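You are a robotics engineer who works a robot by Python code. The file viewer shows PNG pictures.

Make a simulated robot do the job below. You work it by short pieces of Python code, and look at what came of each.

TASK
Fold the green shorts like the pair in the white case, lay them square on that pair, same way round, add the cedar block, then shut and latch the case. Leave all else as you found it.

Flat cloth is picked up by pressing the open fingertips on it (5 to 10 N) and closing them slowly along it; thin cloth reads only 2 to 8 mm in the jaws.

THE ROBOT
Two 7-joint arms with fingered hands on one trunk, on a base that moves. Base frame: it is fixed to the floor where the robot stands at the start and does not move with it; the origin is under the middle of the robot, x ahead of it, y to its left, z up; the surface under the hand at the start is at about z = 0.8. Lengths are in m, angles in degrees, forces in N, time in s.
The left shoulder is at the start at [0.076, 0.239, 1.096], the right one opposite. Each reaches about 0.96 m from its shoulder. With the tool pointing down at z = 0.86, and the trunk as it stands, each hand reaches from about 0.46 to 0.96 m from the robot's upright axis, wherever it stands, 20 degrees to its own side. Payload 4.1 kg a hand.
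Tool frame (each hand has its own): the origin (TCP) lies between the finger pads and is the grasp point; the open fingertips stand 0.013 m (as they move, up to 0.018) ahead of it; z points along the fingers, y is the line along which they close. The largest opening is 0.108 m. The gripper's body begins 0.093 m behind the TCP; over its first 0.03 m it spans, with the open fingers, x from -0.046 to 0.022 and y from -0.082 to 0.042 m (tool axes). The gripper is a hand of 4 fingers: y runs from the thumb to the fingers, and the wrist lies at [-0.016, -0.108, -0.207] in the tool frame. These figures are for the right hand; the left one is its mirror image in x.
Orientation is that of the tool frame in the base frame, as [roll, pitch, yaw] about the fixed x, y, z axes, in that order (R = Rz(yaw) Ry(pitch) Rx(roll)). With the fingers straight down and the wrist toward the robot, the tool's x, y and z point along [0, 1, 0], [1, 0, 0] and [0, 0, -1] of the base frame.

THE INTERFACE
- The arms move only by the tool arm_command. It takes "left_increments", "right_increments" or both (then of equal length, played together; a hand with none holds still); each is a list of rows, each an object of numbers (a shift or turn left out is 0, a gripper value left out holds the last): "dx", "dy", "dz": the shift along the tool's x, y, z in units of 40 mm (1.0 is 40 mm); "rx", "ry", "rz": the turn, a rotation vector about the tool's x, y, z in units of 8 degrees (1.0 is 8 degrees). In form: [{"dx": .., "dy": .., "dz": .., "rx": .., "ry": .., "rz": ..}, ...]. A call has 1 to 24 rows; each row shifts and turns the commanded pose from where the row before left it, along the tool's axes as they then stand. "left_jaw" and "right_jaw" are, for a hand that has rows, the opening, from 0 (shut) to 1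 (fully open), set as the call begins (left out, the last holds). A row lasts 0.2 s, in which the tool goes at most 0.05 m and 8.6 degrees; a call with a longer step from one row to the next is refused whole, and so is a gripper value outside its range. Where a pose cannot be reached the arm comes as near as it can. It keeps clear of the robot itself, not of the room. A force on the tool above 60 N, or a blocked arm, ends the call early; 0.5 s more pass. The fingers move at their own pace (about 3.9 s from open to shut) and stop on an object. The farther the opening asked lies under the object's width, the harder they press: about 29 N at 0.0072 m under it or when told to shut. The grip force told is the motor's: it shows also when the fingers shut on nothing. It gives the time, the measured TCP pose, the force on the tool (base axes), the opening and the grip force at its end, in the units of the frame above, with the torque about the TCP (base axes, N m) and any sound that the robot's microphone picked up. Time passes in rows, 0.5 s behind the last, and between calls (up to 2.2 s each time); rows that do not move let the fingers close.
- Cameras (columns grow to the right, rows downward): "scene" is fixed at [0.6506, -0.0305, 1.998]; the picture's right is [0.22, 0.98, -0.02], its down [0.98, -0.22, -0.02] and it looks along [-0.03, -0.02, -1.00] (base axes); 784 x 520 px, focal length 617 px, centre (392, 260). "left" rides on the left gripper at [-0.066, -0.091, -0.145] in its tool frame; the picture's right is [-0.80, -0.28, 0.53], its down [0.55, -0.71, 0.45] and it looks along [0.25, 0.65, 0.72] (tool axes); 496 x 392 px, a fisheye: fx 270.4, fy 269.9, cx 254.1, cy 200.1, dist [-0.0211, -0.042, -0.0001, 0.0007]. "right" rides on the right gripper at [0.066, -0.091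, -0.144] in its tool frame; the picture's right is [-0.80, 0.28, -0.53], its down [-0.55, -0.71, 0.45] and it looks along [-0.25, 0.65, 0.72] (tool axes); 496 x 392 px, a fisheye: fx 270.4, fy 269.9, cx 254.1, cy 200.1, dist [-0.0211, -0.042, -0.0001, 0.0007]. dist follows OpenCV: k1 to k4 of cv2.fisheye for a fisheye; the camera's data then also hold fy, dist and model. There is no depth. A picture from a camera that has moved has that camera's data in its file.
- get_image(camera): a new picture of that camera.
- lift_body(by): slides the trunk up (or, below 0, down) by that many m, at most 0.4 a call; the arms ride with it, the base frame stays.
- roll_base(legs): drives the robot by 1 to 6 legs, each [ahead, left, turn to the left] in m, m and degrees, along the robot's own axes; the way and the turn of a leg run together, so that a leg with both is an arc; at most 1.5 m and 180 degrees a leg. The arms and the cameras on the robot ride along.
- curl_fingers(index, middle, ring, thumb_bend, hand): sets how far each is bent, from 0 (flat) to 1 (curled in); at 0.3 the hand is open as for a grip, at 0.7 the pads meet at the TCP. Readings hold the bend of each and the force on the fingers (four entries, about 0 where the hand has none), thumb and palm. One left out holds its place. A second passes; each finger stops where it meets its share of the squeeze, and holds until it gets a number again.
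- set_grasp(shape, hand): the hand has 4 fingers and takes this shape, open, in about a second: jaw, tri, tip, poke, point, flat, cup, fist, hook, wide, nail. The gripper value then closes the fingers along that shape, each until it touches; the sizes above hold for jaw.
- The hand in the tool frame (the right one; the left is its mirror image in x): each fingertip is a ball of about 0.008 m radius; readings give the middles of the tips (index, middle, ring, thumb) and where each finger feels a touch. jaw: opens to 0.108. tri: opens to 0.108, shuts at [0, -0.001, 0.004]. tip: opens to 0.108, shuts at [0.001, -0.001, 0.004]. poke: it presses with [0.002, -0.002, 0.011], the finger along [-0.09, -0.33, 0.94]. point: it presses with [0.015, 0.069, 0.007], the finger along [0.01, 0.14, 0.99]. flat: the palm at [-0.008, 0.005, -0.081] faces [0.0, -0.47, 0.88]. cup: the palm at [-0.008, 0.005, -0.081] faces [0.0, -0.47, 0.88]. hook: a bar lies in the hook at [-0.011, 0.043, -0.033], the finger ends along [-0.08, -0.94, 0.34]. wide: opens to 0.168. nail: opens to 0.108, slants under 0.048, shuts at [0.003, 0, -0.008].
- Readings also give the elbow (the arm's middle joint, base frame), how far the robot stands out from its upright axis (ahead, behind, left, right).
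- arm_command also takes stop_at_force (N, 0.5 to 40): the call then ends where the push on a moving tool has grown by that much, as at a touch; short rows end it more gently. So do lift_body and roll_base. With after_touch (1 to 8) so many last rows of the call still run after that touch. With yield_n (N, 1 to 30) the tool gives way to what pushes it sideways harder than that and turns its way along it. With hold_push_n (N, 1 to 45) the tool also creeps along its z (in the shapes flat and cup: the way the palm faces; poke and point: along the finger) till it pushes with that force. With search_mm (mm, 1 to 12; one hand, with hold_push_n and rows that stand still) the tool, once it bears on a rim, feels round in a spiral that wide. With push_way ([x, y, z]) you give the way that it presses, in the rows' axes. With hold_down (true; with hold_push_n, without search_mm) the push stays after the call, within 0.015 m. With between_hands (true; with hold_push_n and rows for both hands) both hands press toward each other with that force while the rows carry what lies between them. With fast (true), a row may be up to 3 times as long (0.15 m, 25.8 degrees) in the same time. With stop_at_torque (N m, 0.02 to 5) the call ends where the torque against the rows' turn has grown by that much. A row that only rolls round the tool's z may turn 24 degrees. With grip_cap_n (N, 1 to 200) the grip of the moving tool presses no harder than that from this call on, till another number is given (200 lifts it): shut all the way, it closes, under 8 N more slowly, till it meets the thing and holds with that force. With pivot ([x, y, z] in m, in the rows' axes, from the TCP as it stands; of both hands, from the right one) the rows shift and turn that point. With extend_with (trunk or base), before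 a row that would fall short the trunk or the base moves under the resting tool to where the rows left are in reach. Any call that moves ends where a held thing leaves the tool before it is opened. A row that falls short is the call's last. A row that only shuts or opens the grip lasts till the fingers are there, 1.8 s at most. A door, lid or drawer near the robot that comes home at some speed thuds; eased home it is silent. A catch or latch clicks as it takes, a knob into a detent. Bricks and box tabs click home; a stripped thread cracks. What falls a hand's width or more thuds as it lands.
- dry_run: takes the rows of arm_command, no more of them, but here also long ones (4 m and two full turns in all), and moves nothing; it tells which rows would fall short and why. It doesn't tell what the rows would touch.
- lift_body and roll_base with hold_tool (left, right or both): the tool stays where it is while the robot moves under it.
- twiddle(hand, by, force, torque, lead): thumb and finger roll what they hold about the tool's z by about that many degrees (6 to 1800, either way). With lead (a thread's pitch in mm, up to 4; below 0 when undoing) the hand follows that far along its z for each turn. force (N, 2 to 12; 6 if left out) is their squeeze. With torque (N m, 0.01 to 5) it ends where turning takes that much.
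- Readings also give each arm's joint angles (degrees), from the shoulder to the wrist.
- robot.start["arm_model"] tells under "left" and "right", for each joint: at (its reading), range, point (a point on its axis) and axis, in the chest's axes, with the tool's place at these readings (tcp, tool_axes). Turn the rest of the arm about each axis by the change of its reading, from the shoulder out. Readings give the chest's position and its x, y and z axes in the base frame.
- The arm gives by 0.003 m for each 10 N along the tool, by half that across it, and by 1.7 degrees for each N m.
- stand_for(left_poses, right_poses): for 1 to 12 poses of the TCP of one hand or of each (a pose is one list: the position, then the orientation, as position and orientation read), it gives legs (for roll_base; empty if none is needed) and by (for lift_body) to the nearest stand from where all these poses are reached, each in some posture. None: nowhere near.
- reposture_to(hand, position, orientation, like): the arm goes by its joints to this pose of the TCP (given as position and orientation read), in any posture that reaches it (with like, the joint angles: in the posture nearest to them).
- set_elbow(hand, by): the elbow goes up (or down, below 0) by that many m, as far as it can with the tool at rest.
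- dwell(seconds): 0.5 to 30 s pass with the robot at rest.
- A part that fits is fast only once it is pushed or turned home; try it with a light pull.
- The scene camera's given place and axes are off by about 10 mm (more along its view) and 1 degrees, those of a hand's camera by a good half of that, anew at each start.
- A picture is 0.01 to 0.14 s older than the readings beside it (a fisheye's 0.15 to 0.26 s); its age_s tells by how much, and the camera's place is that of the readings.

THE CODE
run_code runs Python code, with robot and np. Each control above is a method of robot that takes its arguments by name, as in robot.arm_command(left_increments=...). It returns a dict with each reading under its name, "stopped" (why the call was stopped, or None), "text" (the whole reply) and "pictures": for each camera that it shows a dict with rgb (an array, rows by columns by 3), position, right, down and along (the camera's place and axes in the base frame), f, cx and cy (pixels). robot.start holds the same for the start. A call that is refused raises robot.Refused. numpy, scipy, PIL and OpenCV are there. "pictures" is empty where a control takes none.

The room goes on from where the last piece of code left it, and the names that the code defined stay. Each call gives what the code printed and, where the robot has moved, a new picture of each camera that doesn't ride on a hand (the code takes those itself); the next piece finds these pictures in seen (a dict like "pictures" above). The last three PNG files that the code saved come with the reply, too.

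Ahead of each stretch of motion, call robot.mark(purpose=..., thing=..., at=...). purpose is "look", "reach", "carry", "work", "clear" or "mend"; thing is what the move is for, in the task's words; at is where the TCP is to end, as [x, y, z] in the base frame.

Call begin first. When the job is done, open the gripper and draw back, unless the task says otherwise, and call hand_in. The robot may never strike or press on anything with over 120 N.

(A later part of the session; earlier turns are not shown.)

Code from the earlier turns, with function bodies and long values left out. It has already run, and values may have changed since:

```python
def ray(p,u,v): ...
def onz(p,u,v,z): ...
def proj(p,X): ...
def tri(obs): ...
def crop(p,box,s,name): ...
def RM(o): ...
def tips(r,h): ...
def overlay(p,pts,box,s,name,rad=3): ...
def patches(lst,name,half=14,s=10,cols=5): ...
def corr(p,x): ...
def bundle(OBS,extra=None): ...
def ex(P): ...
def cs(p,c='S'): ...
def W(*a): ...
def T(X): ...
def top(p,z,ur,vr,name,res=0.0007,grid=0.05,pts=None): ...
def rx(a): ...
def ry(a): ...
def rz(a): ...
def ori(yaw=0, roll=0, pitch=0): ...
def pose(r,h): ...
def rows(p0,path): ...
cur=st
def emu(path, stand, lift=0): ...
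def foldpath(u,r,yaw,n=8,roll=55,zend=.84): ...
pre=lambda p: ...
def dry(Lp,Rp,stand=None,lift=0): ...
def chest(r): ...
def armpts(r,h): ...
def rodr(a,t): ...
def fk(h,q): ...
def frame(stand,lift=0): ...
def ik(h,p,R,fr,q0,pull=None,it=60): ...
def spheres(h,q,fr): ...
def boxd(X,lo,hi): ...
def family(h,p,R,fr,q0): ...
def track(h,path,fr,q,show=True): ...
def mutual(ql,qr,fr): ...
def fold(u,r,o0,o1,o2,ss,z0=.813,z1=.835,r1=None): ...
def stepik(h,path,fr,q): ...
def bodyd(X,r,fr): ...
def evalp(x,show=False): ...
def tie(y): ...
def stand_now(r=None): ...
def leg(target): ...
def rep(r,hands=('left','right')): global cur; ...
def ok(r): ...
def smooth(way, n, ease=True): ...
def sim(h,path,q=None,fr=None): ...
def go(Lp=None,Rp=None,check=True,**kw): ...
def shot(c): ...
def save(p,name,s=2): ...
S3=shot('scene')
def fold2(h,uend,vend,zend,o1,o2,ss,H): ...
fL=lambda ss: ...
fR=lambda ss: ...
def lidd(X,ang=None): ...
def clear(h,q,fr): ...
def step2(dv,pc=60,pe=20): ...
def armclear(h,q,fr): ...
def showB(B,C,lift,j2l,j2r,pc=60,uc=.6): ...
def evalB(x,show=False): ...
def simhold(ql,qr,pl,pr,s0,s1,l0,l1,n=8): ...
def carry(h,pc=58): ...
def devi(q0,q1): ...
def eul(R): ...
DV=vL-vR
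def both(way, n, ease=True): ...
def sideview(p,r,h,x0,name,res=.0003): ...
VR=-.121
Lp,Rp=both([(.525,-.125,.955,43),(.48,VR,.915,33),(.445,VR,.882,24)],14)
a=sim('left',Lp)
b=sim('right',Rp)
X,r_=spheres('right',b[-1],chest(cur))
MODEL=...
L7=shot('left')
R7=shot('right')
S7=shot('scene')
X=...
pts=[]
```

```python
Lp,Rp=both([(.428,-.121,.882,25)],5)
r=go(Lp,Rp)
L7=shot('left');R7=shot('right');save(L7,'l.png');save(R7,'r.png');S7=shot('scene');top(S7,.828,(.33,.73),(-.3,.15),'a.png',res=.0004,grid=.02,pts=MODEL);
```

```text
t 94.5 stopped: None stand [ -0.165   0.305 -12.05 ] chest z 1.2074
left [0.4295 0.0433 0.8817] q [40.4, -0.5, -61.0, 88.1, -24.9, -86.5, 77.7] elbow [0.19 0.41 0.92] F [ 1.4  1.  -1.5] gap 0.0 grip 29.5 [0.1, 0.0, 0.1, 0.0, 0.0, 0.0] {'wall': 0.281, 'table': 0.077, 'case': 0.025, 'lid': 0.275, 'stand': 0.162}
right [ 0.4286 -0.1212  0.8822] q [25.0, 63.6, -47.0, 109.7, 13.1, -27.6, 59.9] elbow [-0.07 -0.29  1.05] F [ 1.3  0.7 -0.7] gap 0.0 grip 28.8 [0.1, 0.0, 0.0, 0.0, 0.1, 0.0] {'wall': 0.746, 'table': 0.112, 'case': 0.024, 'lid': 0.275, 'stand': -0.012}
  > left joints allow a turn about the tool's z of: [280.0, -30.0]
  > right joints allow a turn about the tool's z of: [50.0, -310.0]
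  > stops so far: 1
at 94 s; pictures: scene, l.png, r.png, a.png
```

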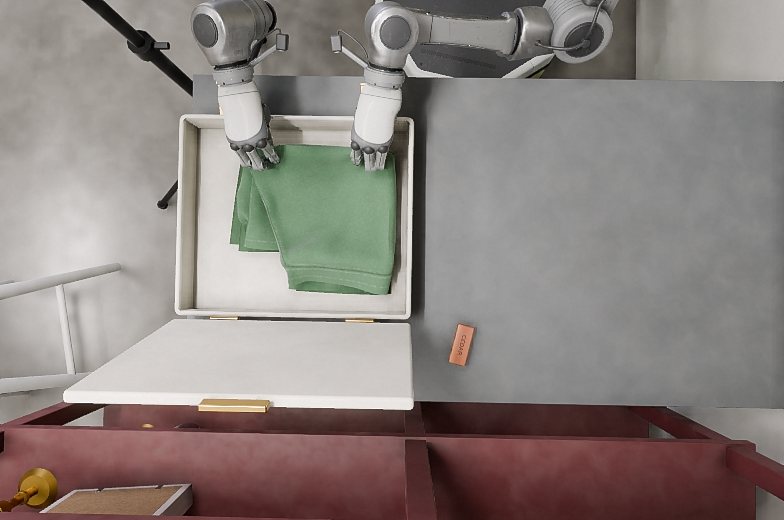

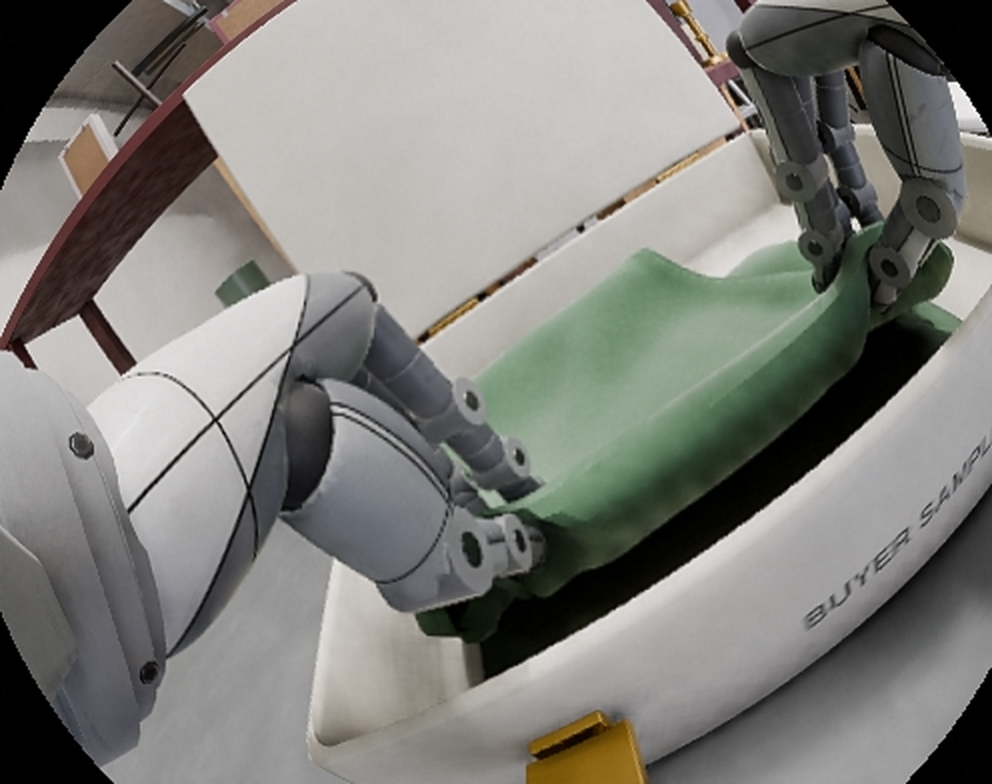

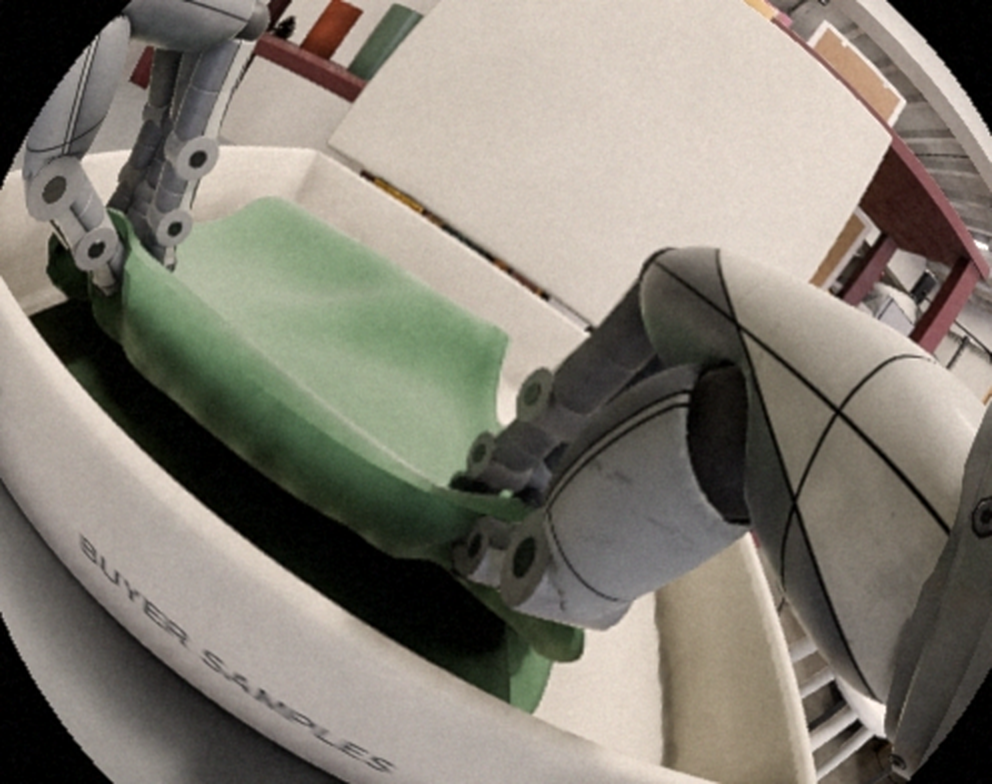

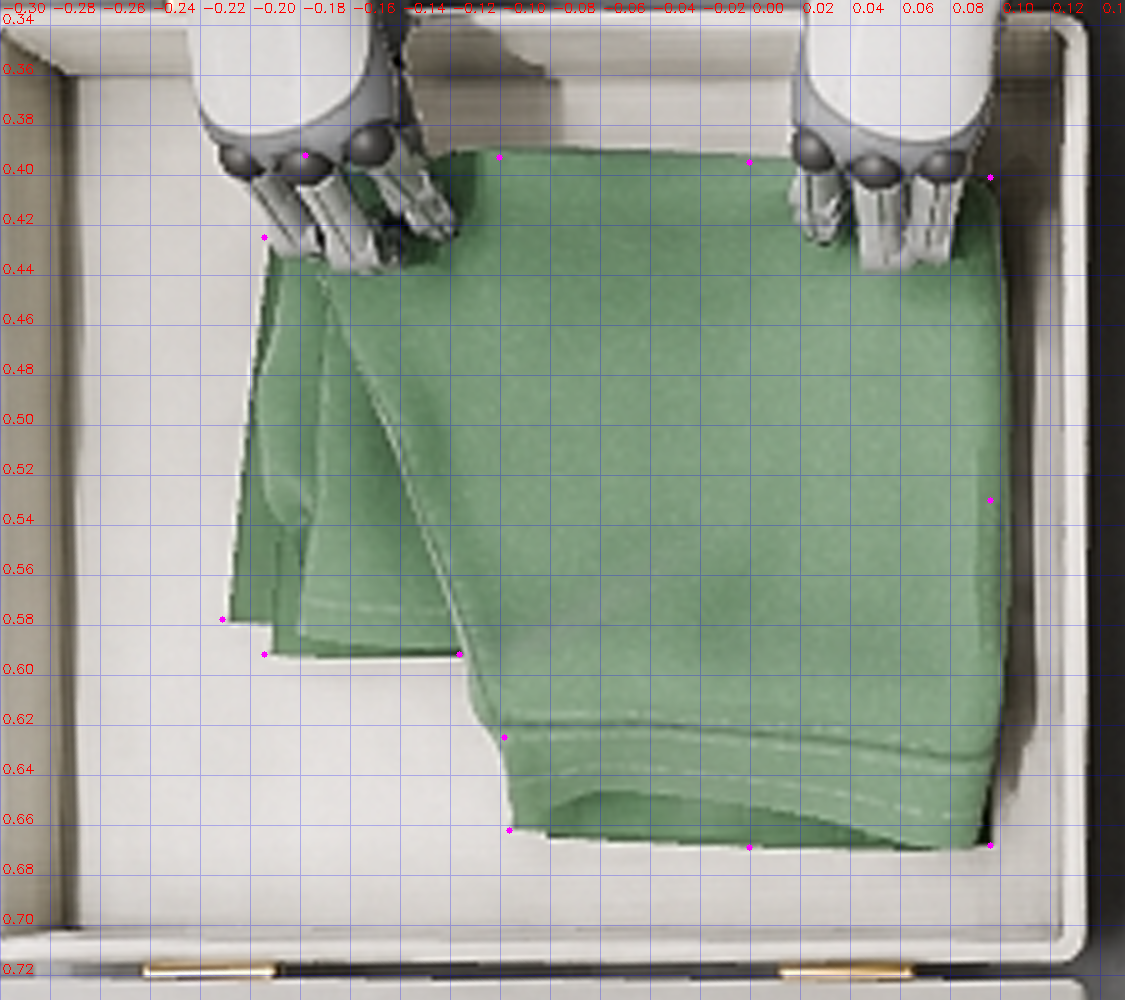

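```python
DV+=.003
robot.mark(purpose='mend',thing='green shorts (free the tucked-under waistband)',at=W(.615,-.122,1.11).tolist())
Lp,Rp=both([(.485,-.122,.945,38),(.545,-.122,1.015,52),(.592,-.122,1.075,57),(.615,-.122,1.112,58)],16)
a=sim('left',Lp);b=sim('right',Rp)
r=go(Lp,Rp)
L8=shot('left');R8=shot('right');save(L8,'l.png');save(R8,'r.png');S8=shot('scene');crop(S8,(160,190,430,330),6,'a.png')
```

```text
sim left end q [ 62.   8. -56.  70. -37. -69.  89.] elbow [0.29 0.4  1.04] err 0.0002 {'wall': 0.281, 'table': 0.078, 'case': 0.029, 'lid': 0.158, 'stand': 0.094}
sim right end q [ 41.  42. -29.  85.  -0. -13.  57.] elbow [ 0.07 -0.21  1.02] err 0.0002 {'wall': 0.746, 'table': 0.118, 'case': 0.03, 'lid': 0.159, 'stand': -0.011}
t 99.0 stopped: None stand [ -0.165   0.305 -12.05 ] chest z 1.2073
left [0.6157 0.0462 1.1125] q [62.1, 7.6, -55.7, 71.9, -37.9, -69.7, 87.9] elbow [0.29 0.41 1.04] F [ 3.  0. -4.] gap 0.0 grip 28.7 [0.1, 0.1, 0.0, 0.1, 0.0, 0.0] {'wall': 0.284, 'table': 0.169, 'case': 0.128, 'lid': 0.164, 'stand': 0.091}
right [ 0.6137 -0.1211  1.113 ] q [40.3, 42.2, -28.2, 87.1, 0.9, -13.7, 55.6] elbow [ 0.06 -0.21  1.02] F [ 1.3  2.4 -2.7] gap 0.0 grip 29.0 [0.0, 0.0, 0.1, 0.0, 0.0, 0.0] {'wall': 0.745, 'table': 0.19, 'case': 0.134, 'lid': 0.165, 'stand': -0.01}
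  > left joints allow a turn about the tool's z of: [130.0, -60.0]
  > right joints allow a turn about the tool's z of: [40.0, -300.0]
  > stops so far: 1
at 100 s; pictures: scene, l.png, r.png, a.png
```

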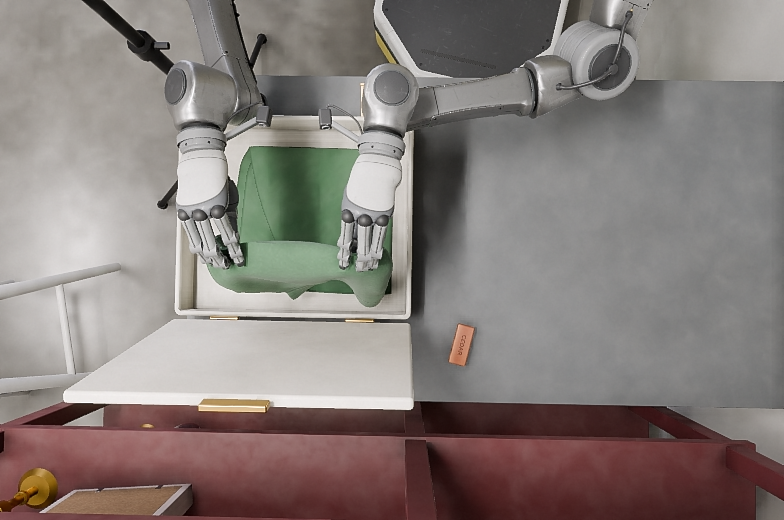

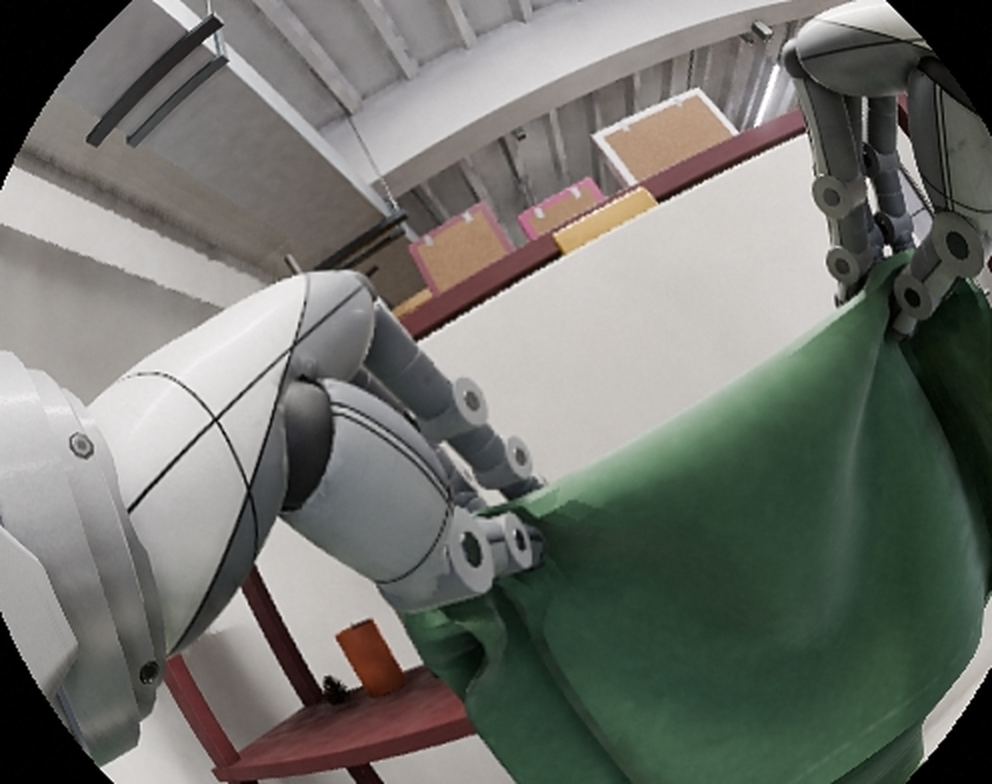

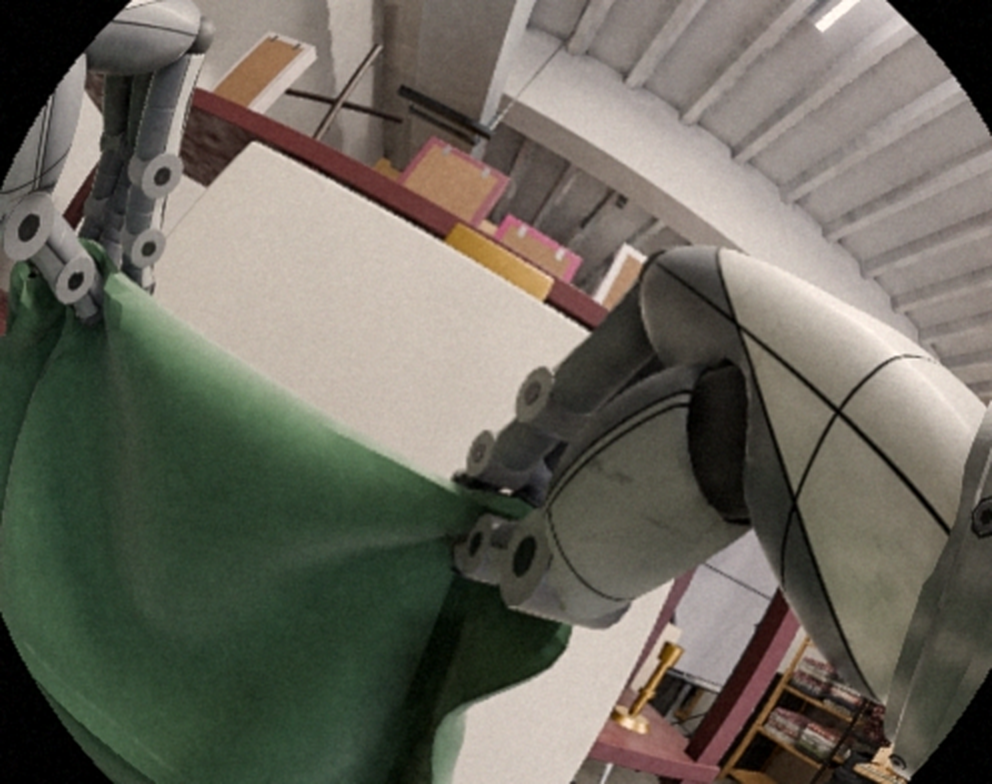

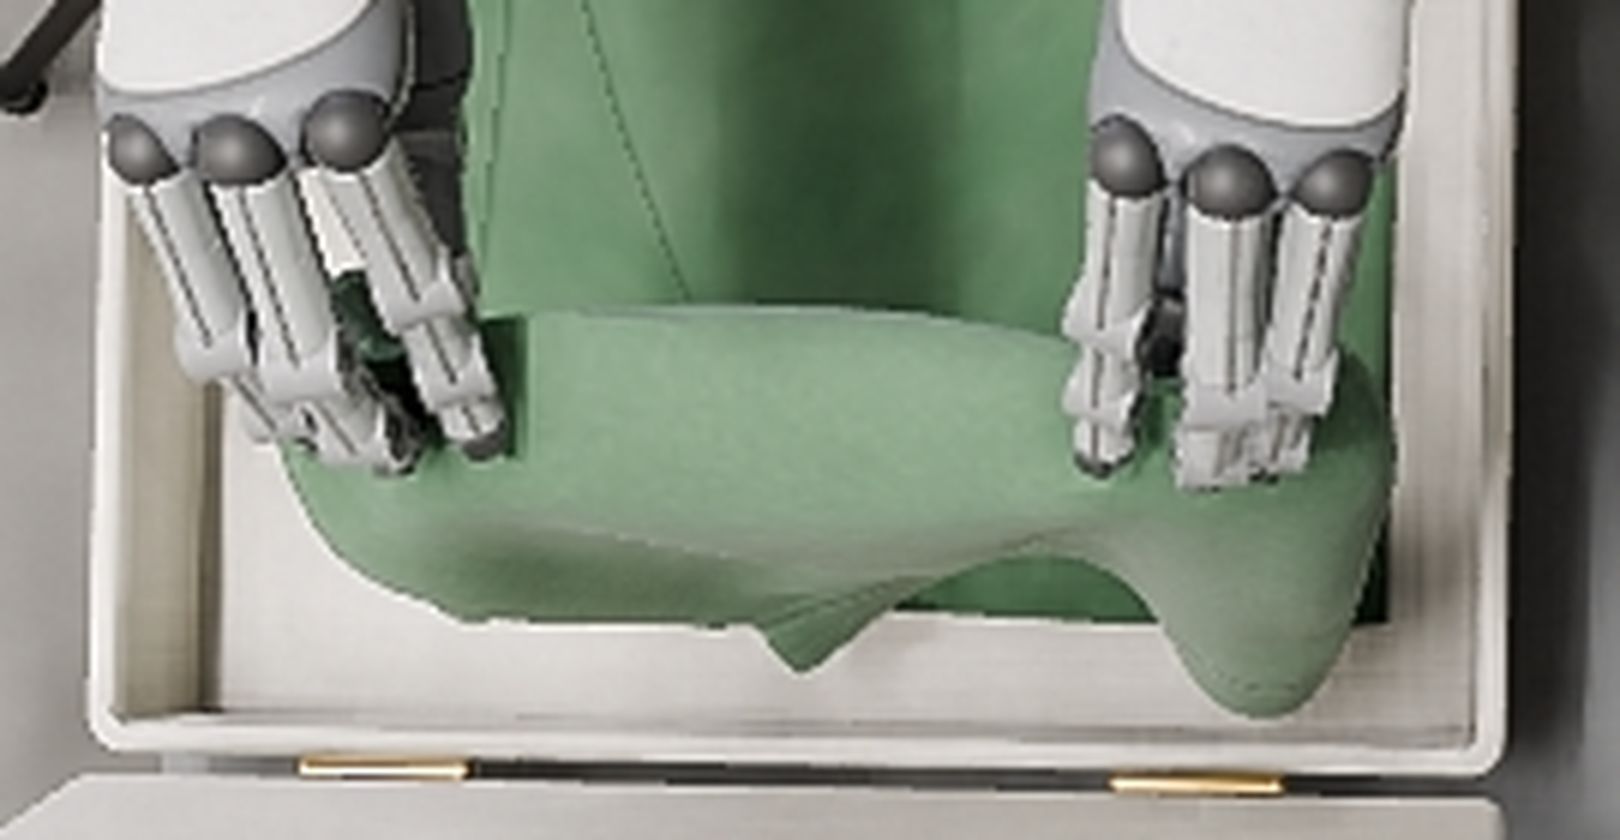

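```python
def both(way,n,ease=True):
    # way: (u, v of right hand, z, pitch, roll of left hand, yaw of right hand)
    Lp=smooth([pose(cur,'left')]+[(W(u+.0016,v+DV,z),ori(-y,ro,p)) for u,v,z,p,ro,y in way],n,ease)
    Rp=smooth([pose(cur,'right')]+[(W(u,v,z),ori(y,-ro,p)) for u,v,z,p,ro,y in way],n,ease)
    return Lp,Rp
Lp,Rp=both([(.62,-.122,1.10,56,12,4)],5)
a=sim('left',Lp);b=sim('right',Rp);print(min(mutual(x_,y_,chest(cur)) for x_,y_ in zip(a,b)))
r=go(Lp,Rp)
L8=shot('left');R8=shot('right');save(L8,'l.png');save(R8,'r.png');S8=shot('scene');crop(S8,(160,190,430,330),6,'a.png')
```

```text
sim left end q [ 66.   6. -58.  66. -32. -73.  74.] elbow [0.3  0.38 1.06] err 0.0002 {'wall': 0.284, 'table': 0.171, 'case': 0.127, 'lid': 0.151, 'stand': 0.075}
sim right end q [ 43.  43. -34.  86.  -5. -19.  50.] elbow [ 0.08 -0.21  1.03] err 0.0002 {'wall': 0.745, 'table': 0.19, 'case': 0.132, 'lid': 0.153, 'stand': -0.014}
0.016
t 102.9 stopped: None stand [ -0.165   0.305 -12.05 ] chest z 1.2072
left [0.6218 0.0446 1.1001] q [66.0, 5.8, -58.7, 67.4, -31.9, -73.9, 74.4] elbow [0.3  0.39 1.06] F [ 3.1 -3.7 -1.5] gap 0.0 grip 28.4 [0.1, 0.1, 0.0, 0.0, 0.0, 0.0] {'wall': 0.284, 'table': 0.188, 'case': 0.135, 'lid': 0.156, 'stand': 0.071}
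right [ 0.6196 -0.121   1.1007] q [42.7, 43.9, -33.8, 87.3, -6.6, -19.7, 51.7] elbow [ 0.07 -0.21  1.03] F [ 1.1  4.8 -2.3] gap 0.0 grip 28.7 [0.1, 0.0, 0.1, 0.1, 0.0, 0.0] {'wall': 0.745, 'table': 0.198, 'case': 0.137, 'lid': 0.158, 'stand': -0.014}
  > left joints allow a turn about the tool's z of: [160.0, -40.0]
  > right joints allow a turn about the tool's z of: [30.0, -310.0]
  > stops so far: 1
at 103 s; pictures: scene, l.png, r.png, a.png
```

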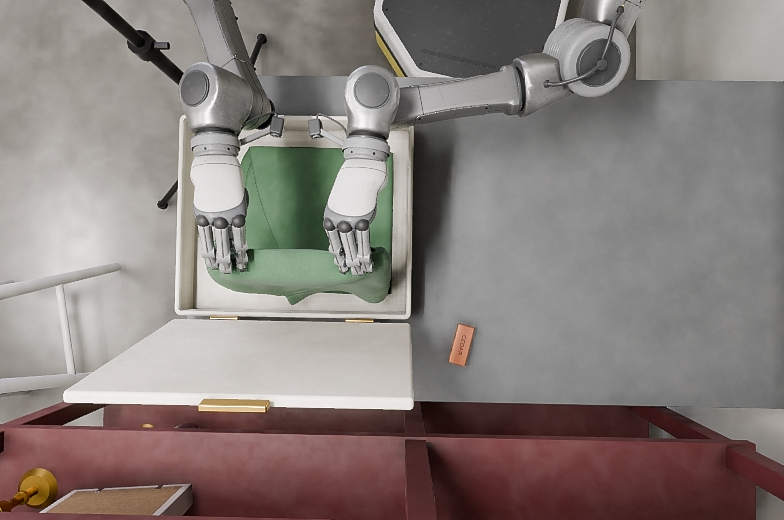

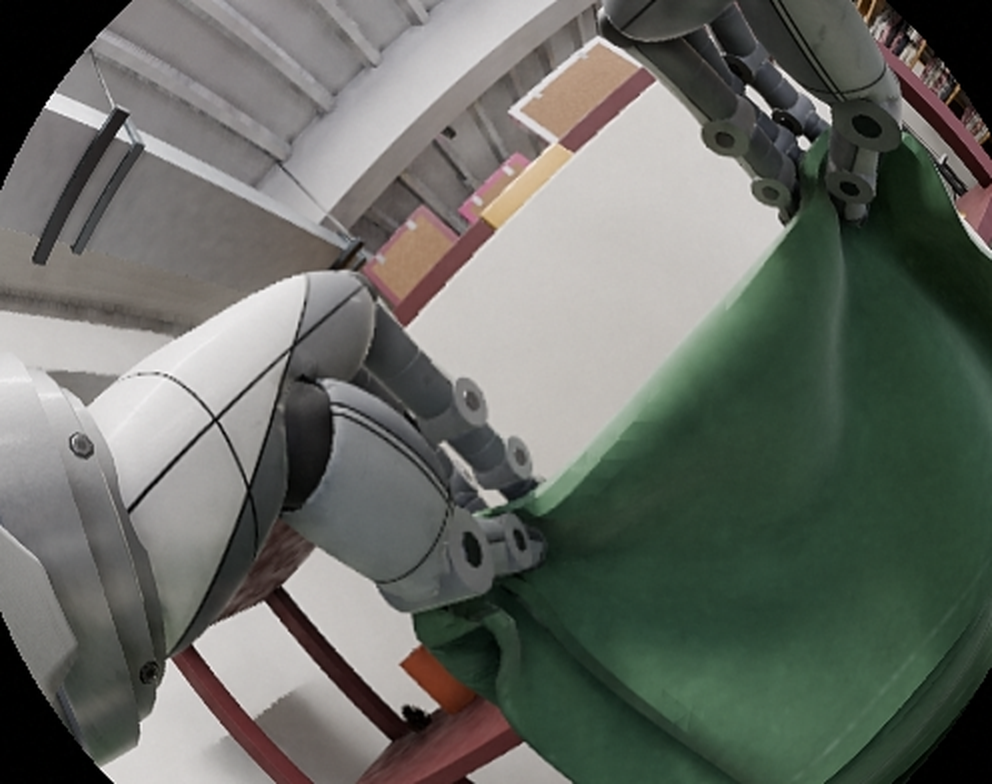

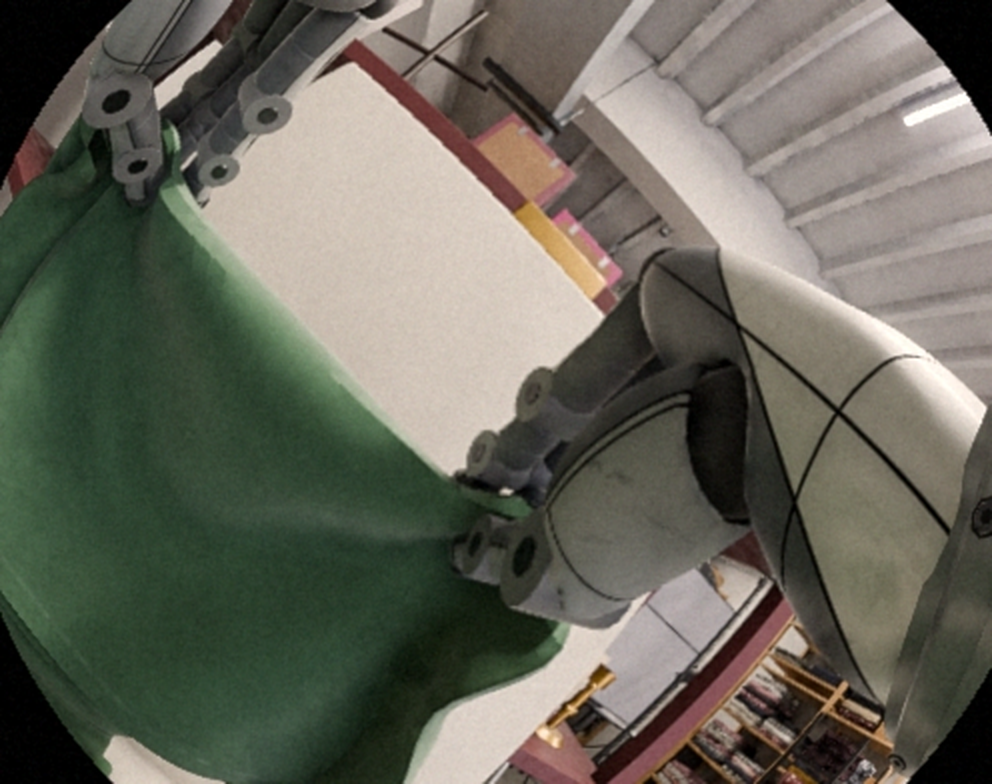

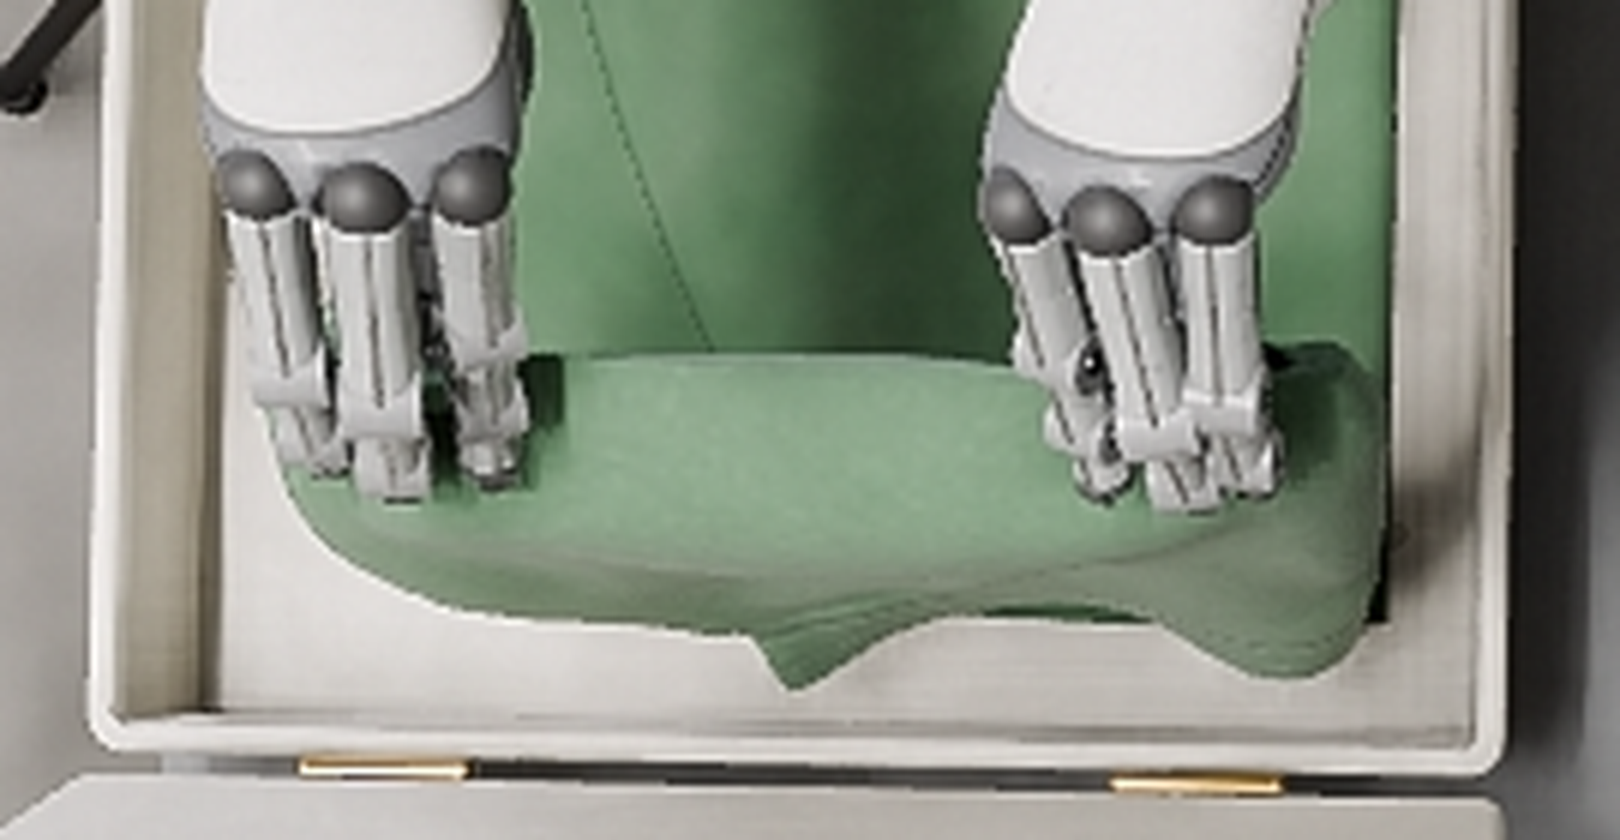

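```python
DV-=.0025
robot.mark(purpose='carry',thing='green shorts (onto the pair in the white case)',at=W(.432,-.121,.882).tolist())
Lp,Rp=both([(.631,-.121,1.088,56,12,4),(.618,-.121,1.074,56,12,4),(.582,-.121,1.056,55,12,4),(.552,-.121,1.03,54,12,4)],11)
r=go(Lp,Rp)
L8=shot('left');R8=shot('right');save(L8,'l.png');save(R8,'r.png');S8=shot('scene');crop(S8,(160,170,430,330),6,'a.png')
```

```text
t 106.2 stopped: None stand [ -0.165   0.305 -12.05 ] chest z 1.2071
left [0.5537 0.0441 1.0303] q [57.6, 3.9, -62.9, 74.4, -37.5, -81.0, 75.0] elbow [0.27 0.4  1.01] F [ 3.7 -1.8 -3.4] gap 0.0 grip 29.1 [0.0, 0.0, 0.0, 0.0, 0.0, 0.1] {'wall': 0.283, 'table': 0.136, 'case': 0.078, 'lid': 0.209, 'stand': 0.109}
right [ 0.5516 -0.1213  1.0303] q [29.3, 44.0, -29.5, 96.8, -12.0, -20.4, 50.8] elbow [ 0.   -0.22  0.98] F [ 2.5  4.1 -2.9] gap 0.0 grip 28.9 [0.0, 0.0, 0.0, 0.0, 0.1, 0.0] {'wall': 0.745, 'table': 0.155, 'case': 0.089, 'lid': 0.21, 'stand': 0.001}
  > left joints allow a turn about the tool's z of: [190.0, -40.0]
  > right joints allow a turn about the tool's z of: [30.0, -280.0]
  > stops so far: 1
at 107 s; pictures: scene, l.png, r.png, a.png
```

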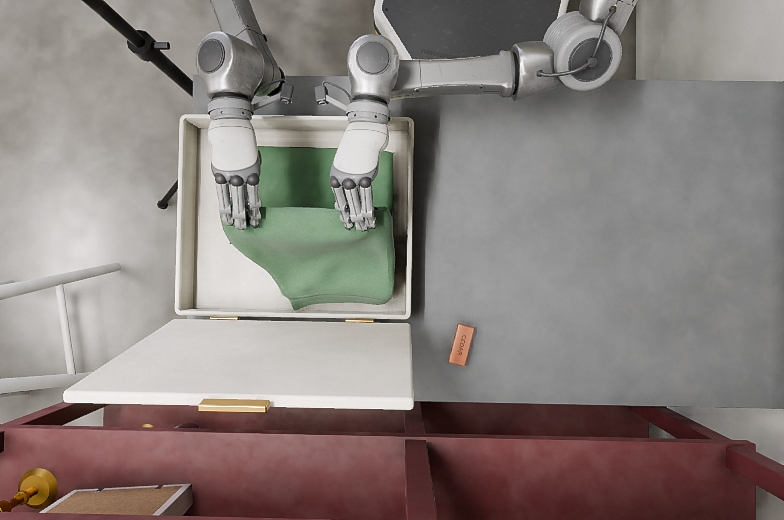

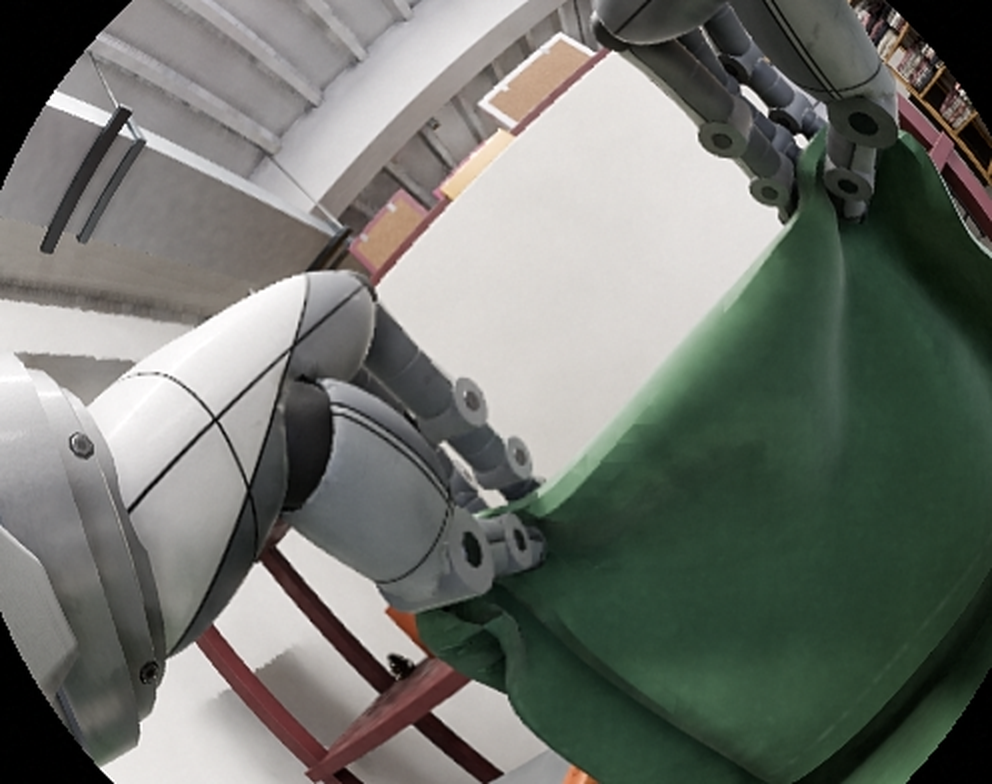

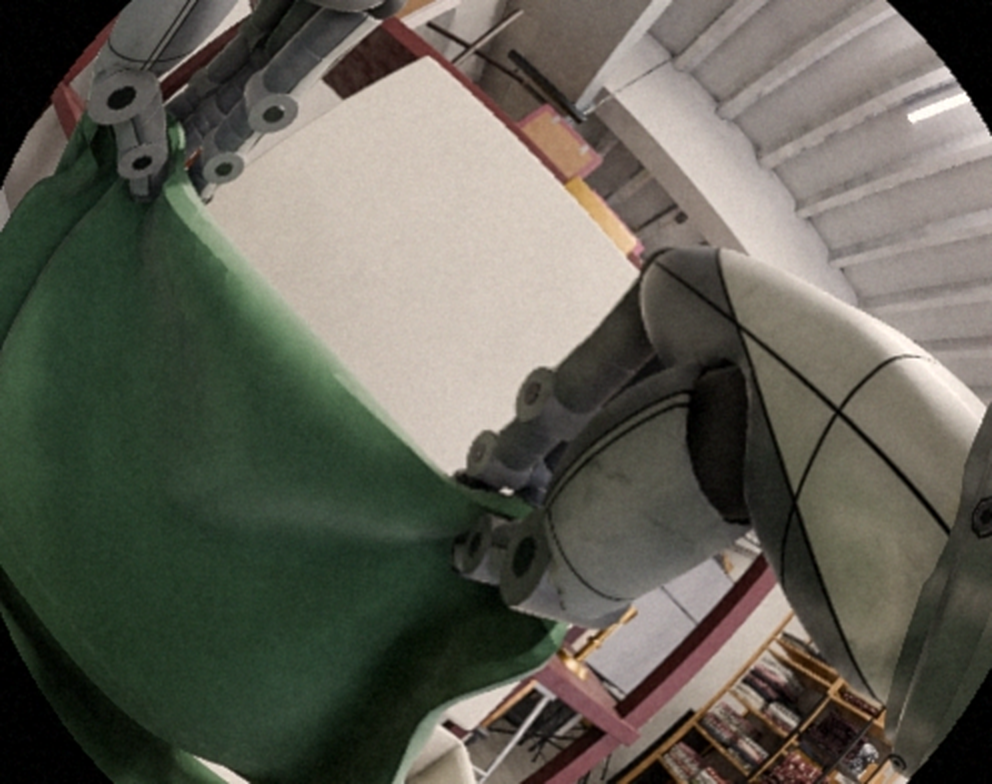

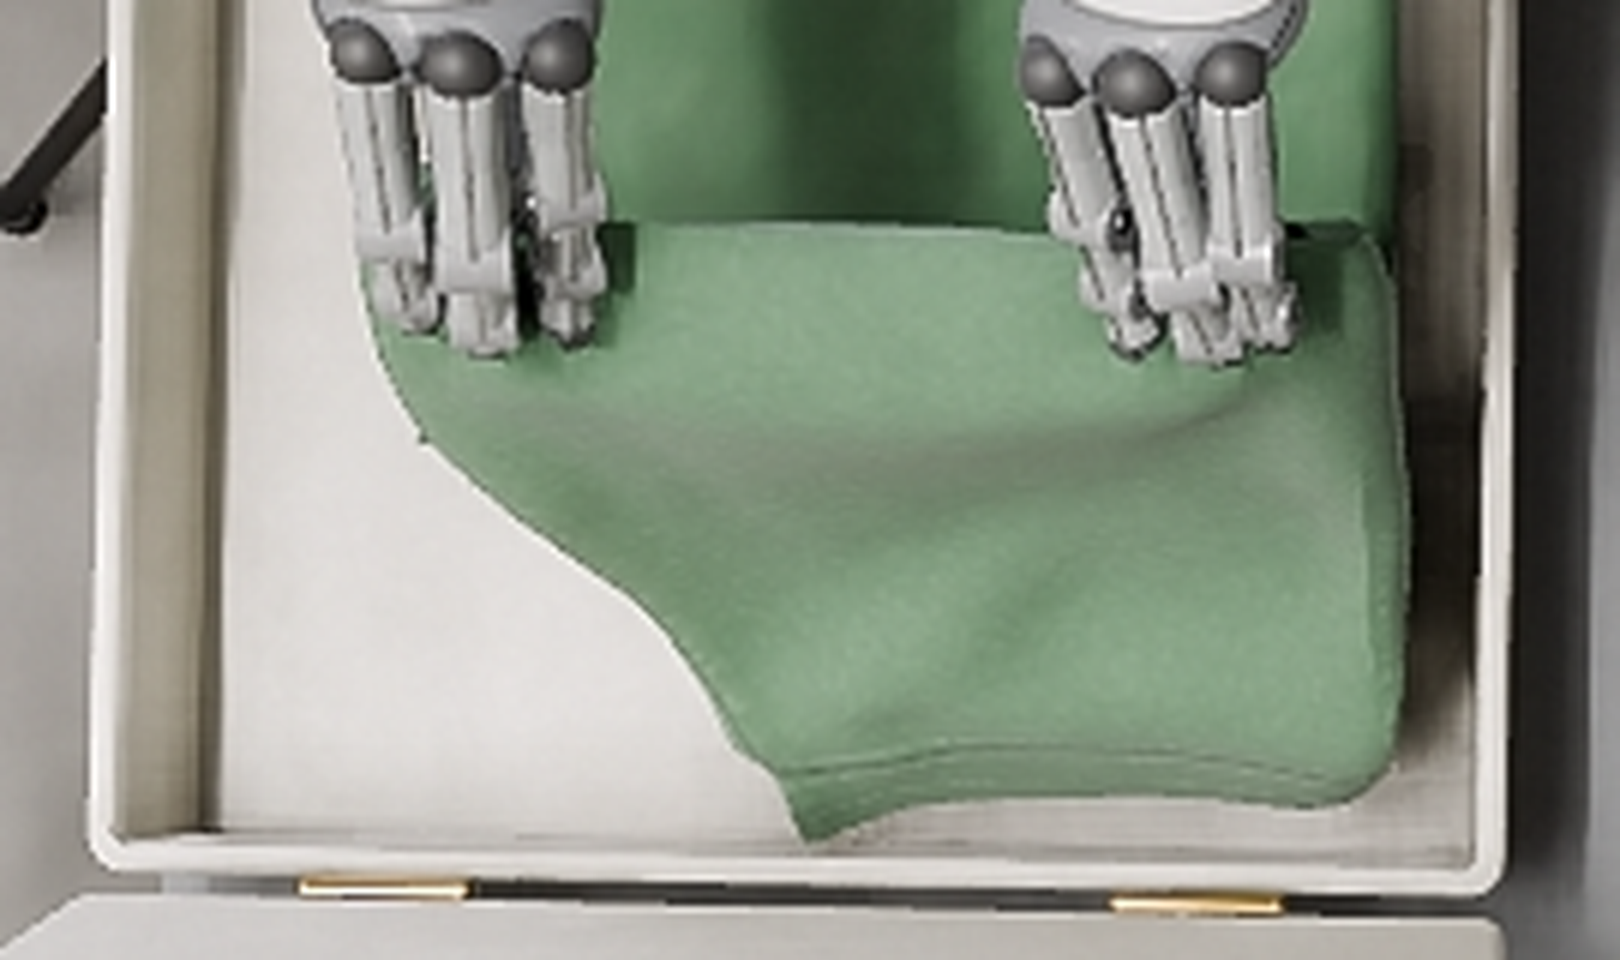

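```python
Lp,Rp=both([(.540,-.121,1.018,55,12,4),(.541,-.121,.998,56,12,4),(.522,-.121,.98,53,11,4),(.50,-.121,.962,48,9,5)],10)
a=sim('left',Lp);b=sim('right',Rp);print(min(mutual(x_,y_,chest(cur)) for x_,y_ in zip(a,b)))
r=go(Lp,Rp)
L8=shot('left');R8=shot('right');save(L8,'l.png');save(R8,'r.png');S8=shot('scene');top(S8,.828,(.33,.73),(-.3,.15),'a.png',res=.0004,grid=.02,pts=MODEL);
```

```text
sim left end q [ 50.   1. -65.  77. -38. -84.  78.] elbow [0.24 0.4  0.97] err 0.0002 {'wall': 0.282, 'table': 0.099, 'case': 0.044, 'lid': 0.209, 'stand': 0.115}
sim right end q [ 21.  46. -30. 101. -11. -22.  52.] elbow [-0.04 -0.23  0.96] err 0.0001 {'wall': 0.745, 'table': 0.118, 'case': 0.052, 'lid': 0.211, 'stand': 0.002}
0.01
t 109.5 stopped: None stand [ -0.165   0.305 -12.05 ] chest z 1.2069
left [0.5006 0.0438 0.9622] q [50.5, 1.3, -64.9, 77.8, -38.0, -85.2, 77.4] elbow [0.24 0.4  0.97] F [ 2.3 -3.1 -2.8] gap 0.0 grip 28.8 [0.0, 0.0, 0.0, 0.0, 0.0, 0.0] {'wall': 0.282, 'table': 0.1, 'case': 0.054, 'lid': 0.243, 'stand': 0.146}
right [ 0.4997 -0.1219  0.9622] q [21.4, 46.6, -30.7, 102.0, -11.8, -22.2, 53.9] elbow [-0.05 -0.23  0.97] F [-0.   2.9 -1.3] gap 0.0 grip 29.1 [0.1, 0.1, 0.0, 0.0, 0.0, 0.0] {'wall': 0.745, 'table': 0.128, 'case': 0.076, 'lid': 0.244, 'stand': 0.007}
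  > left joints allow a turn about the tool's z of: [210.0, -40.0]
  > right joints allow a turn about the tool's z of: [20.0, -290.0]
  > stops so far: 1
at 110 s; pictures: scene, l.png, r.png, a.png
```

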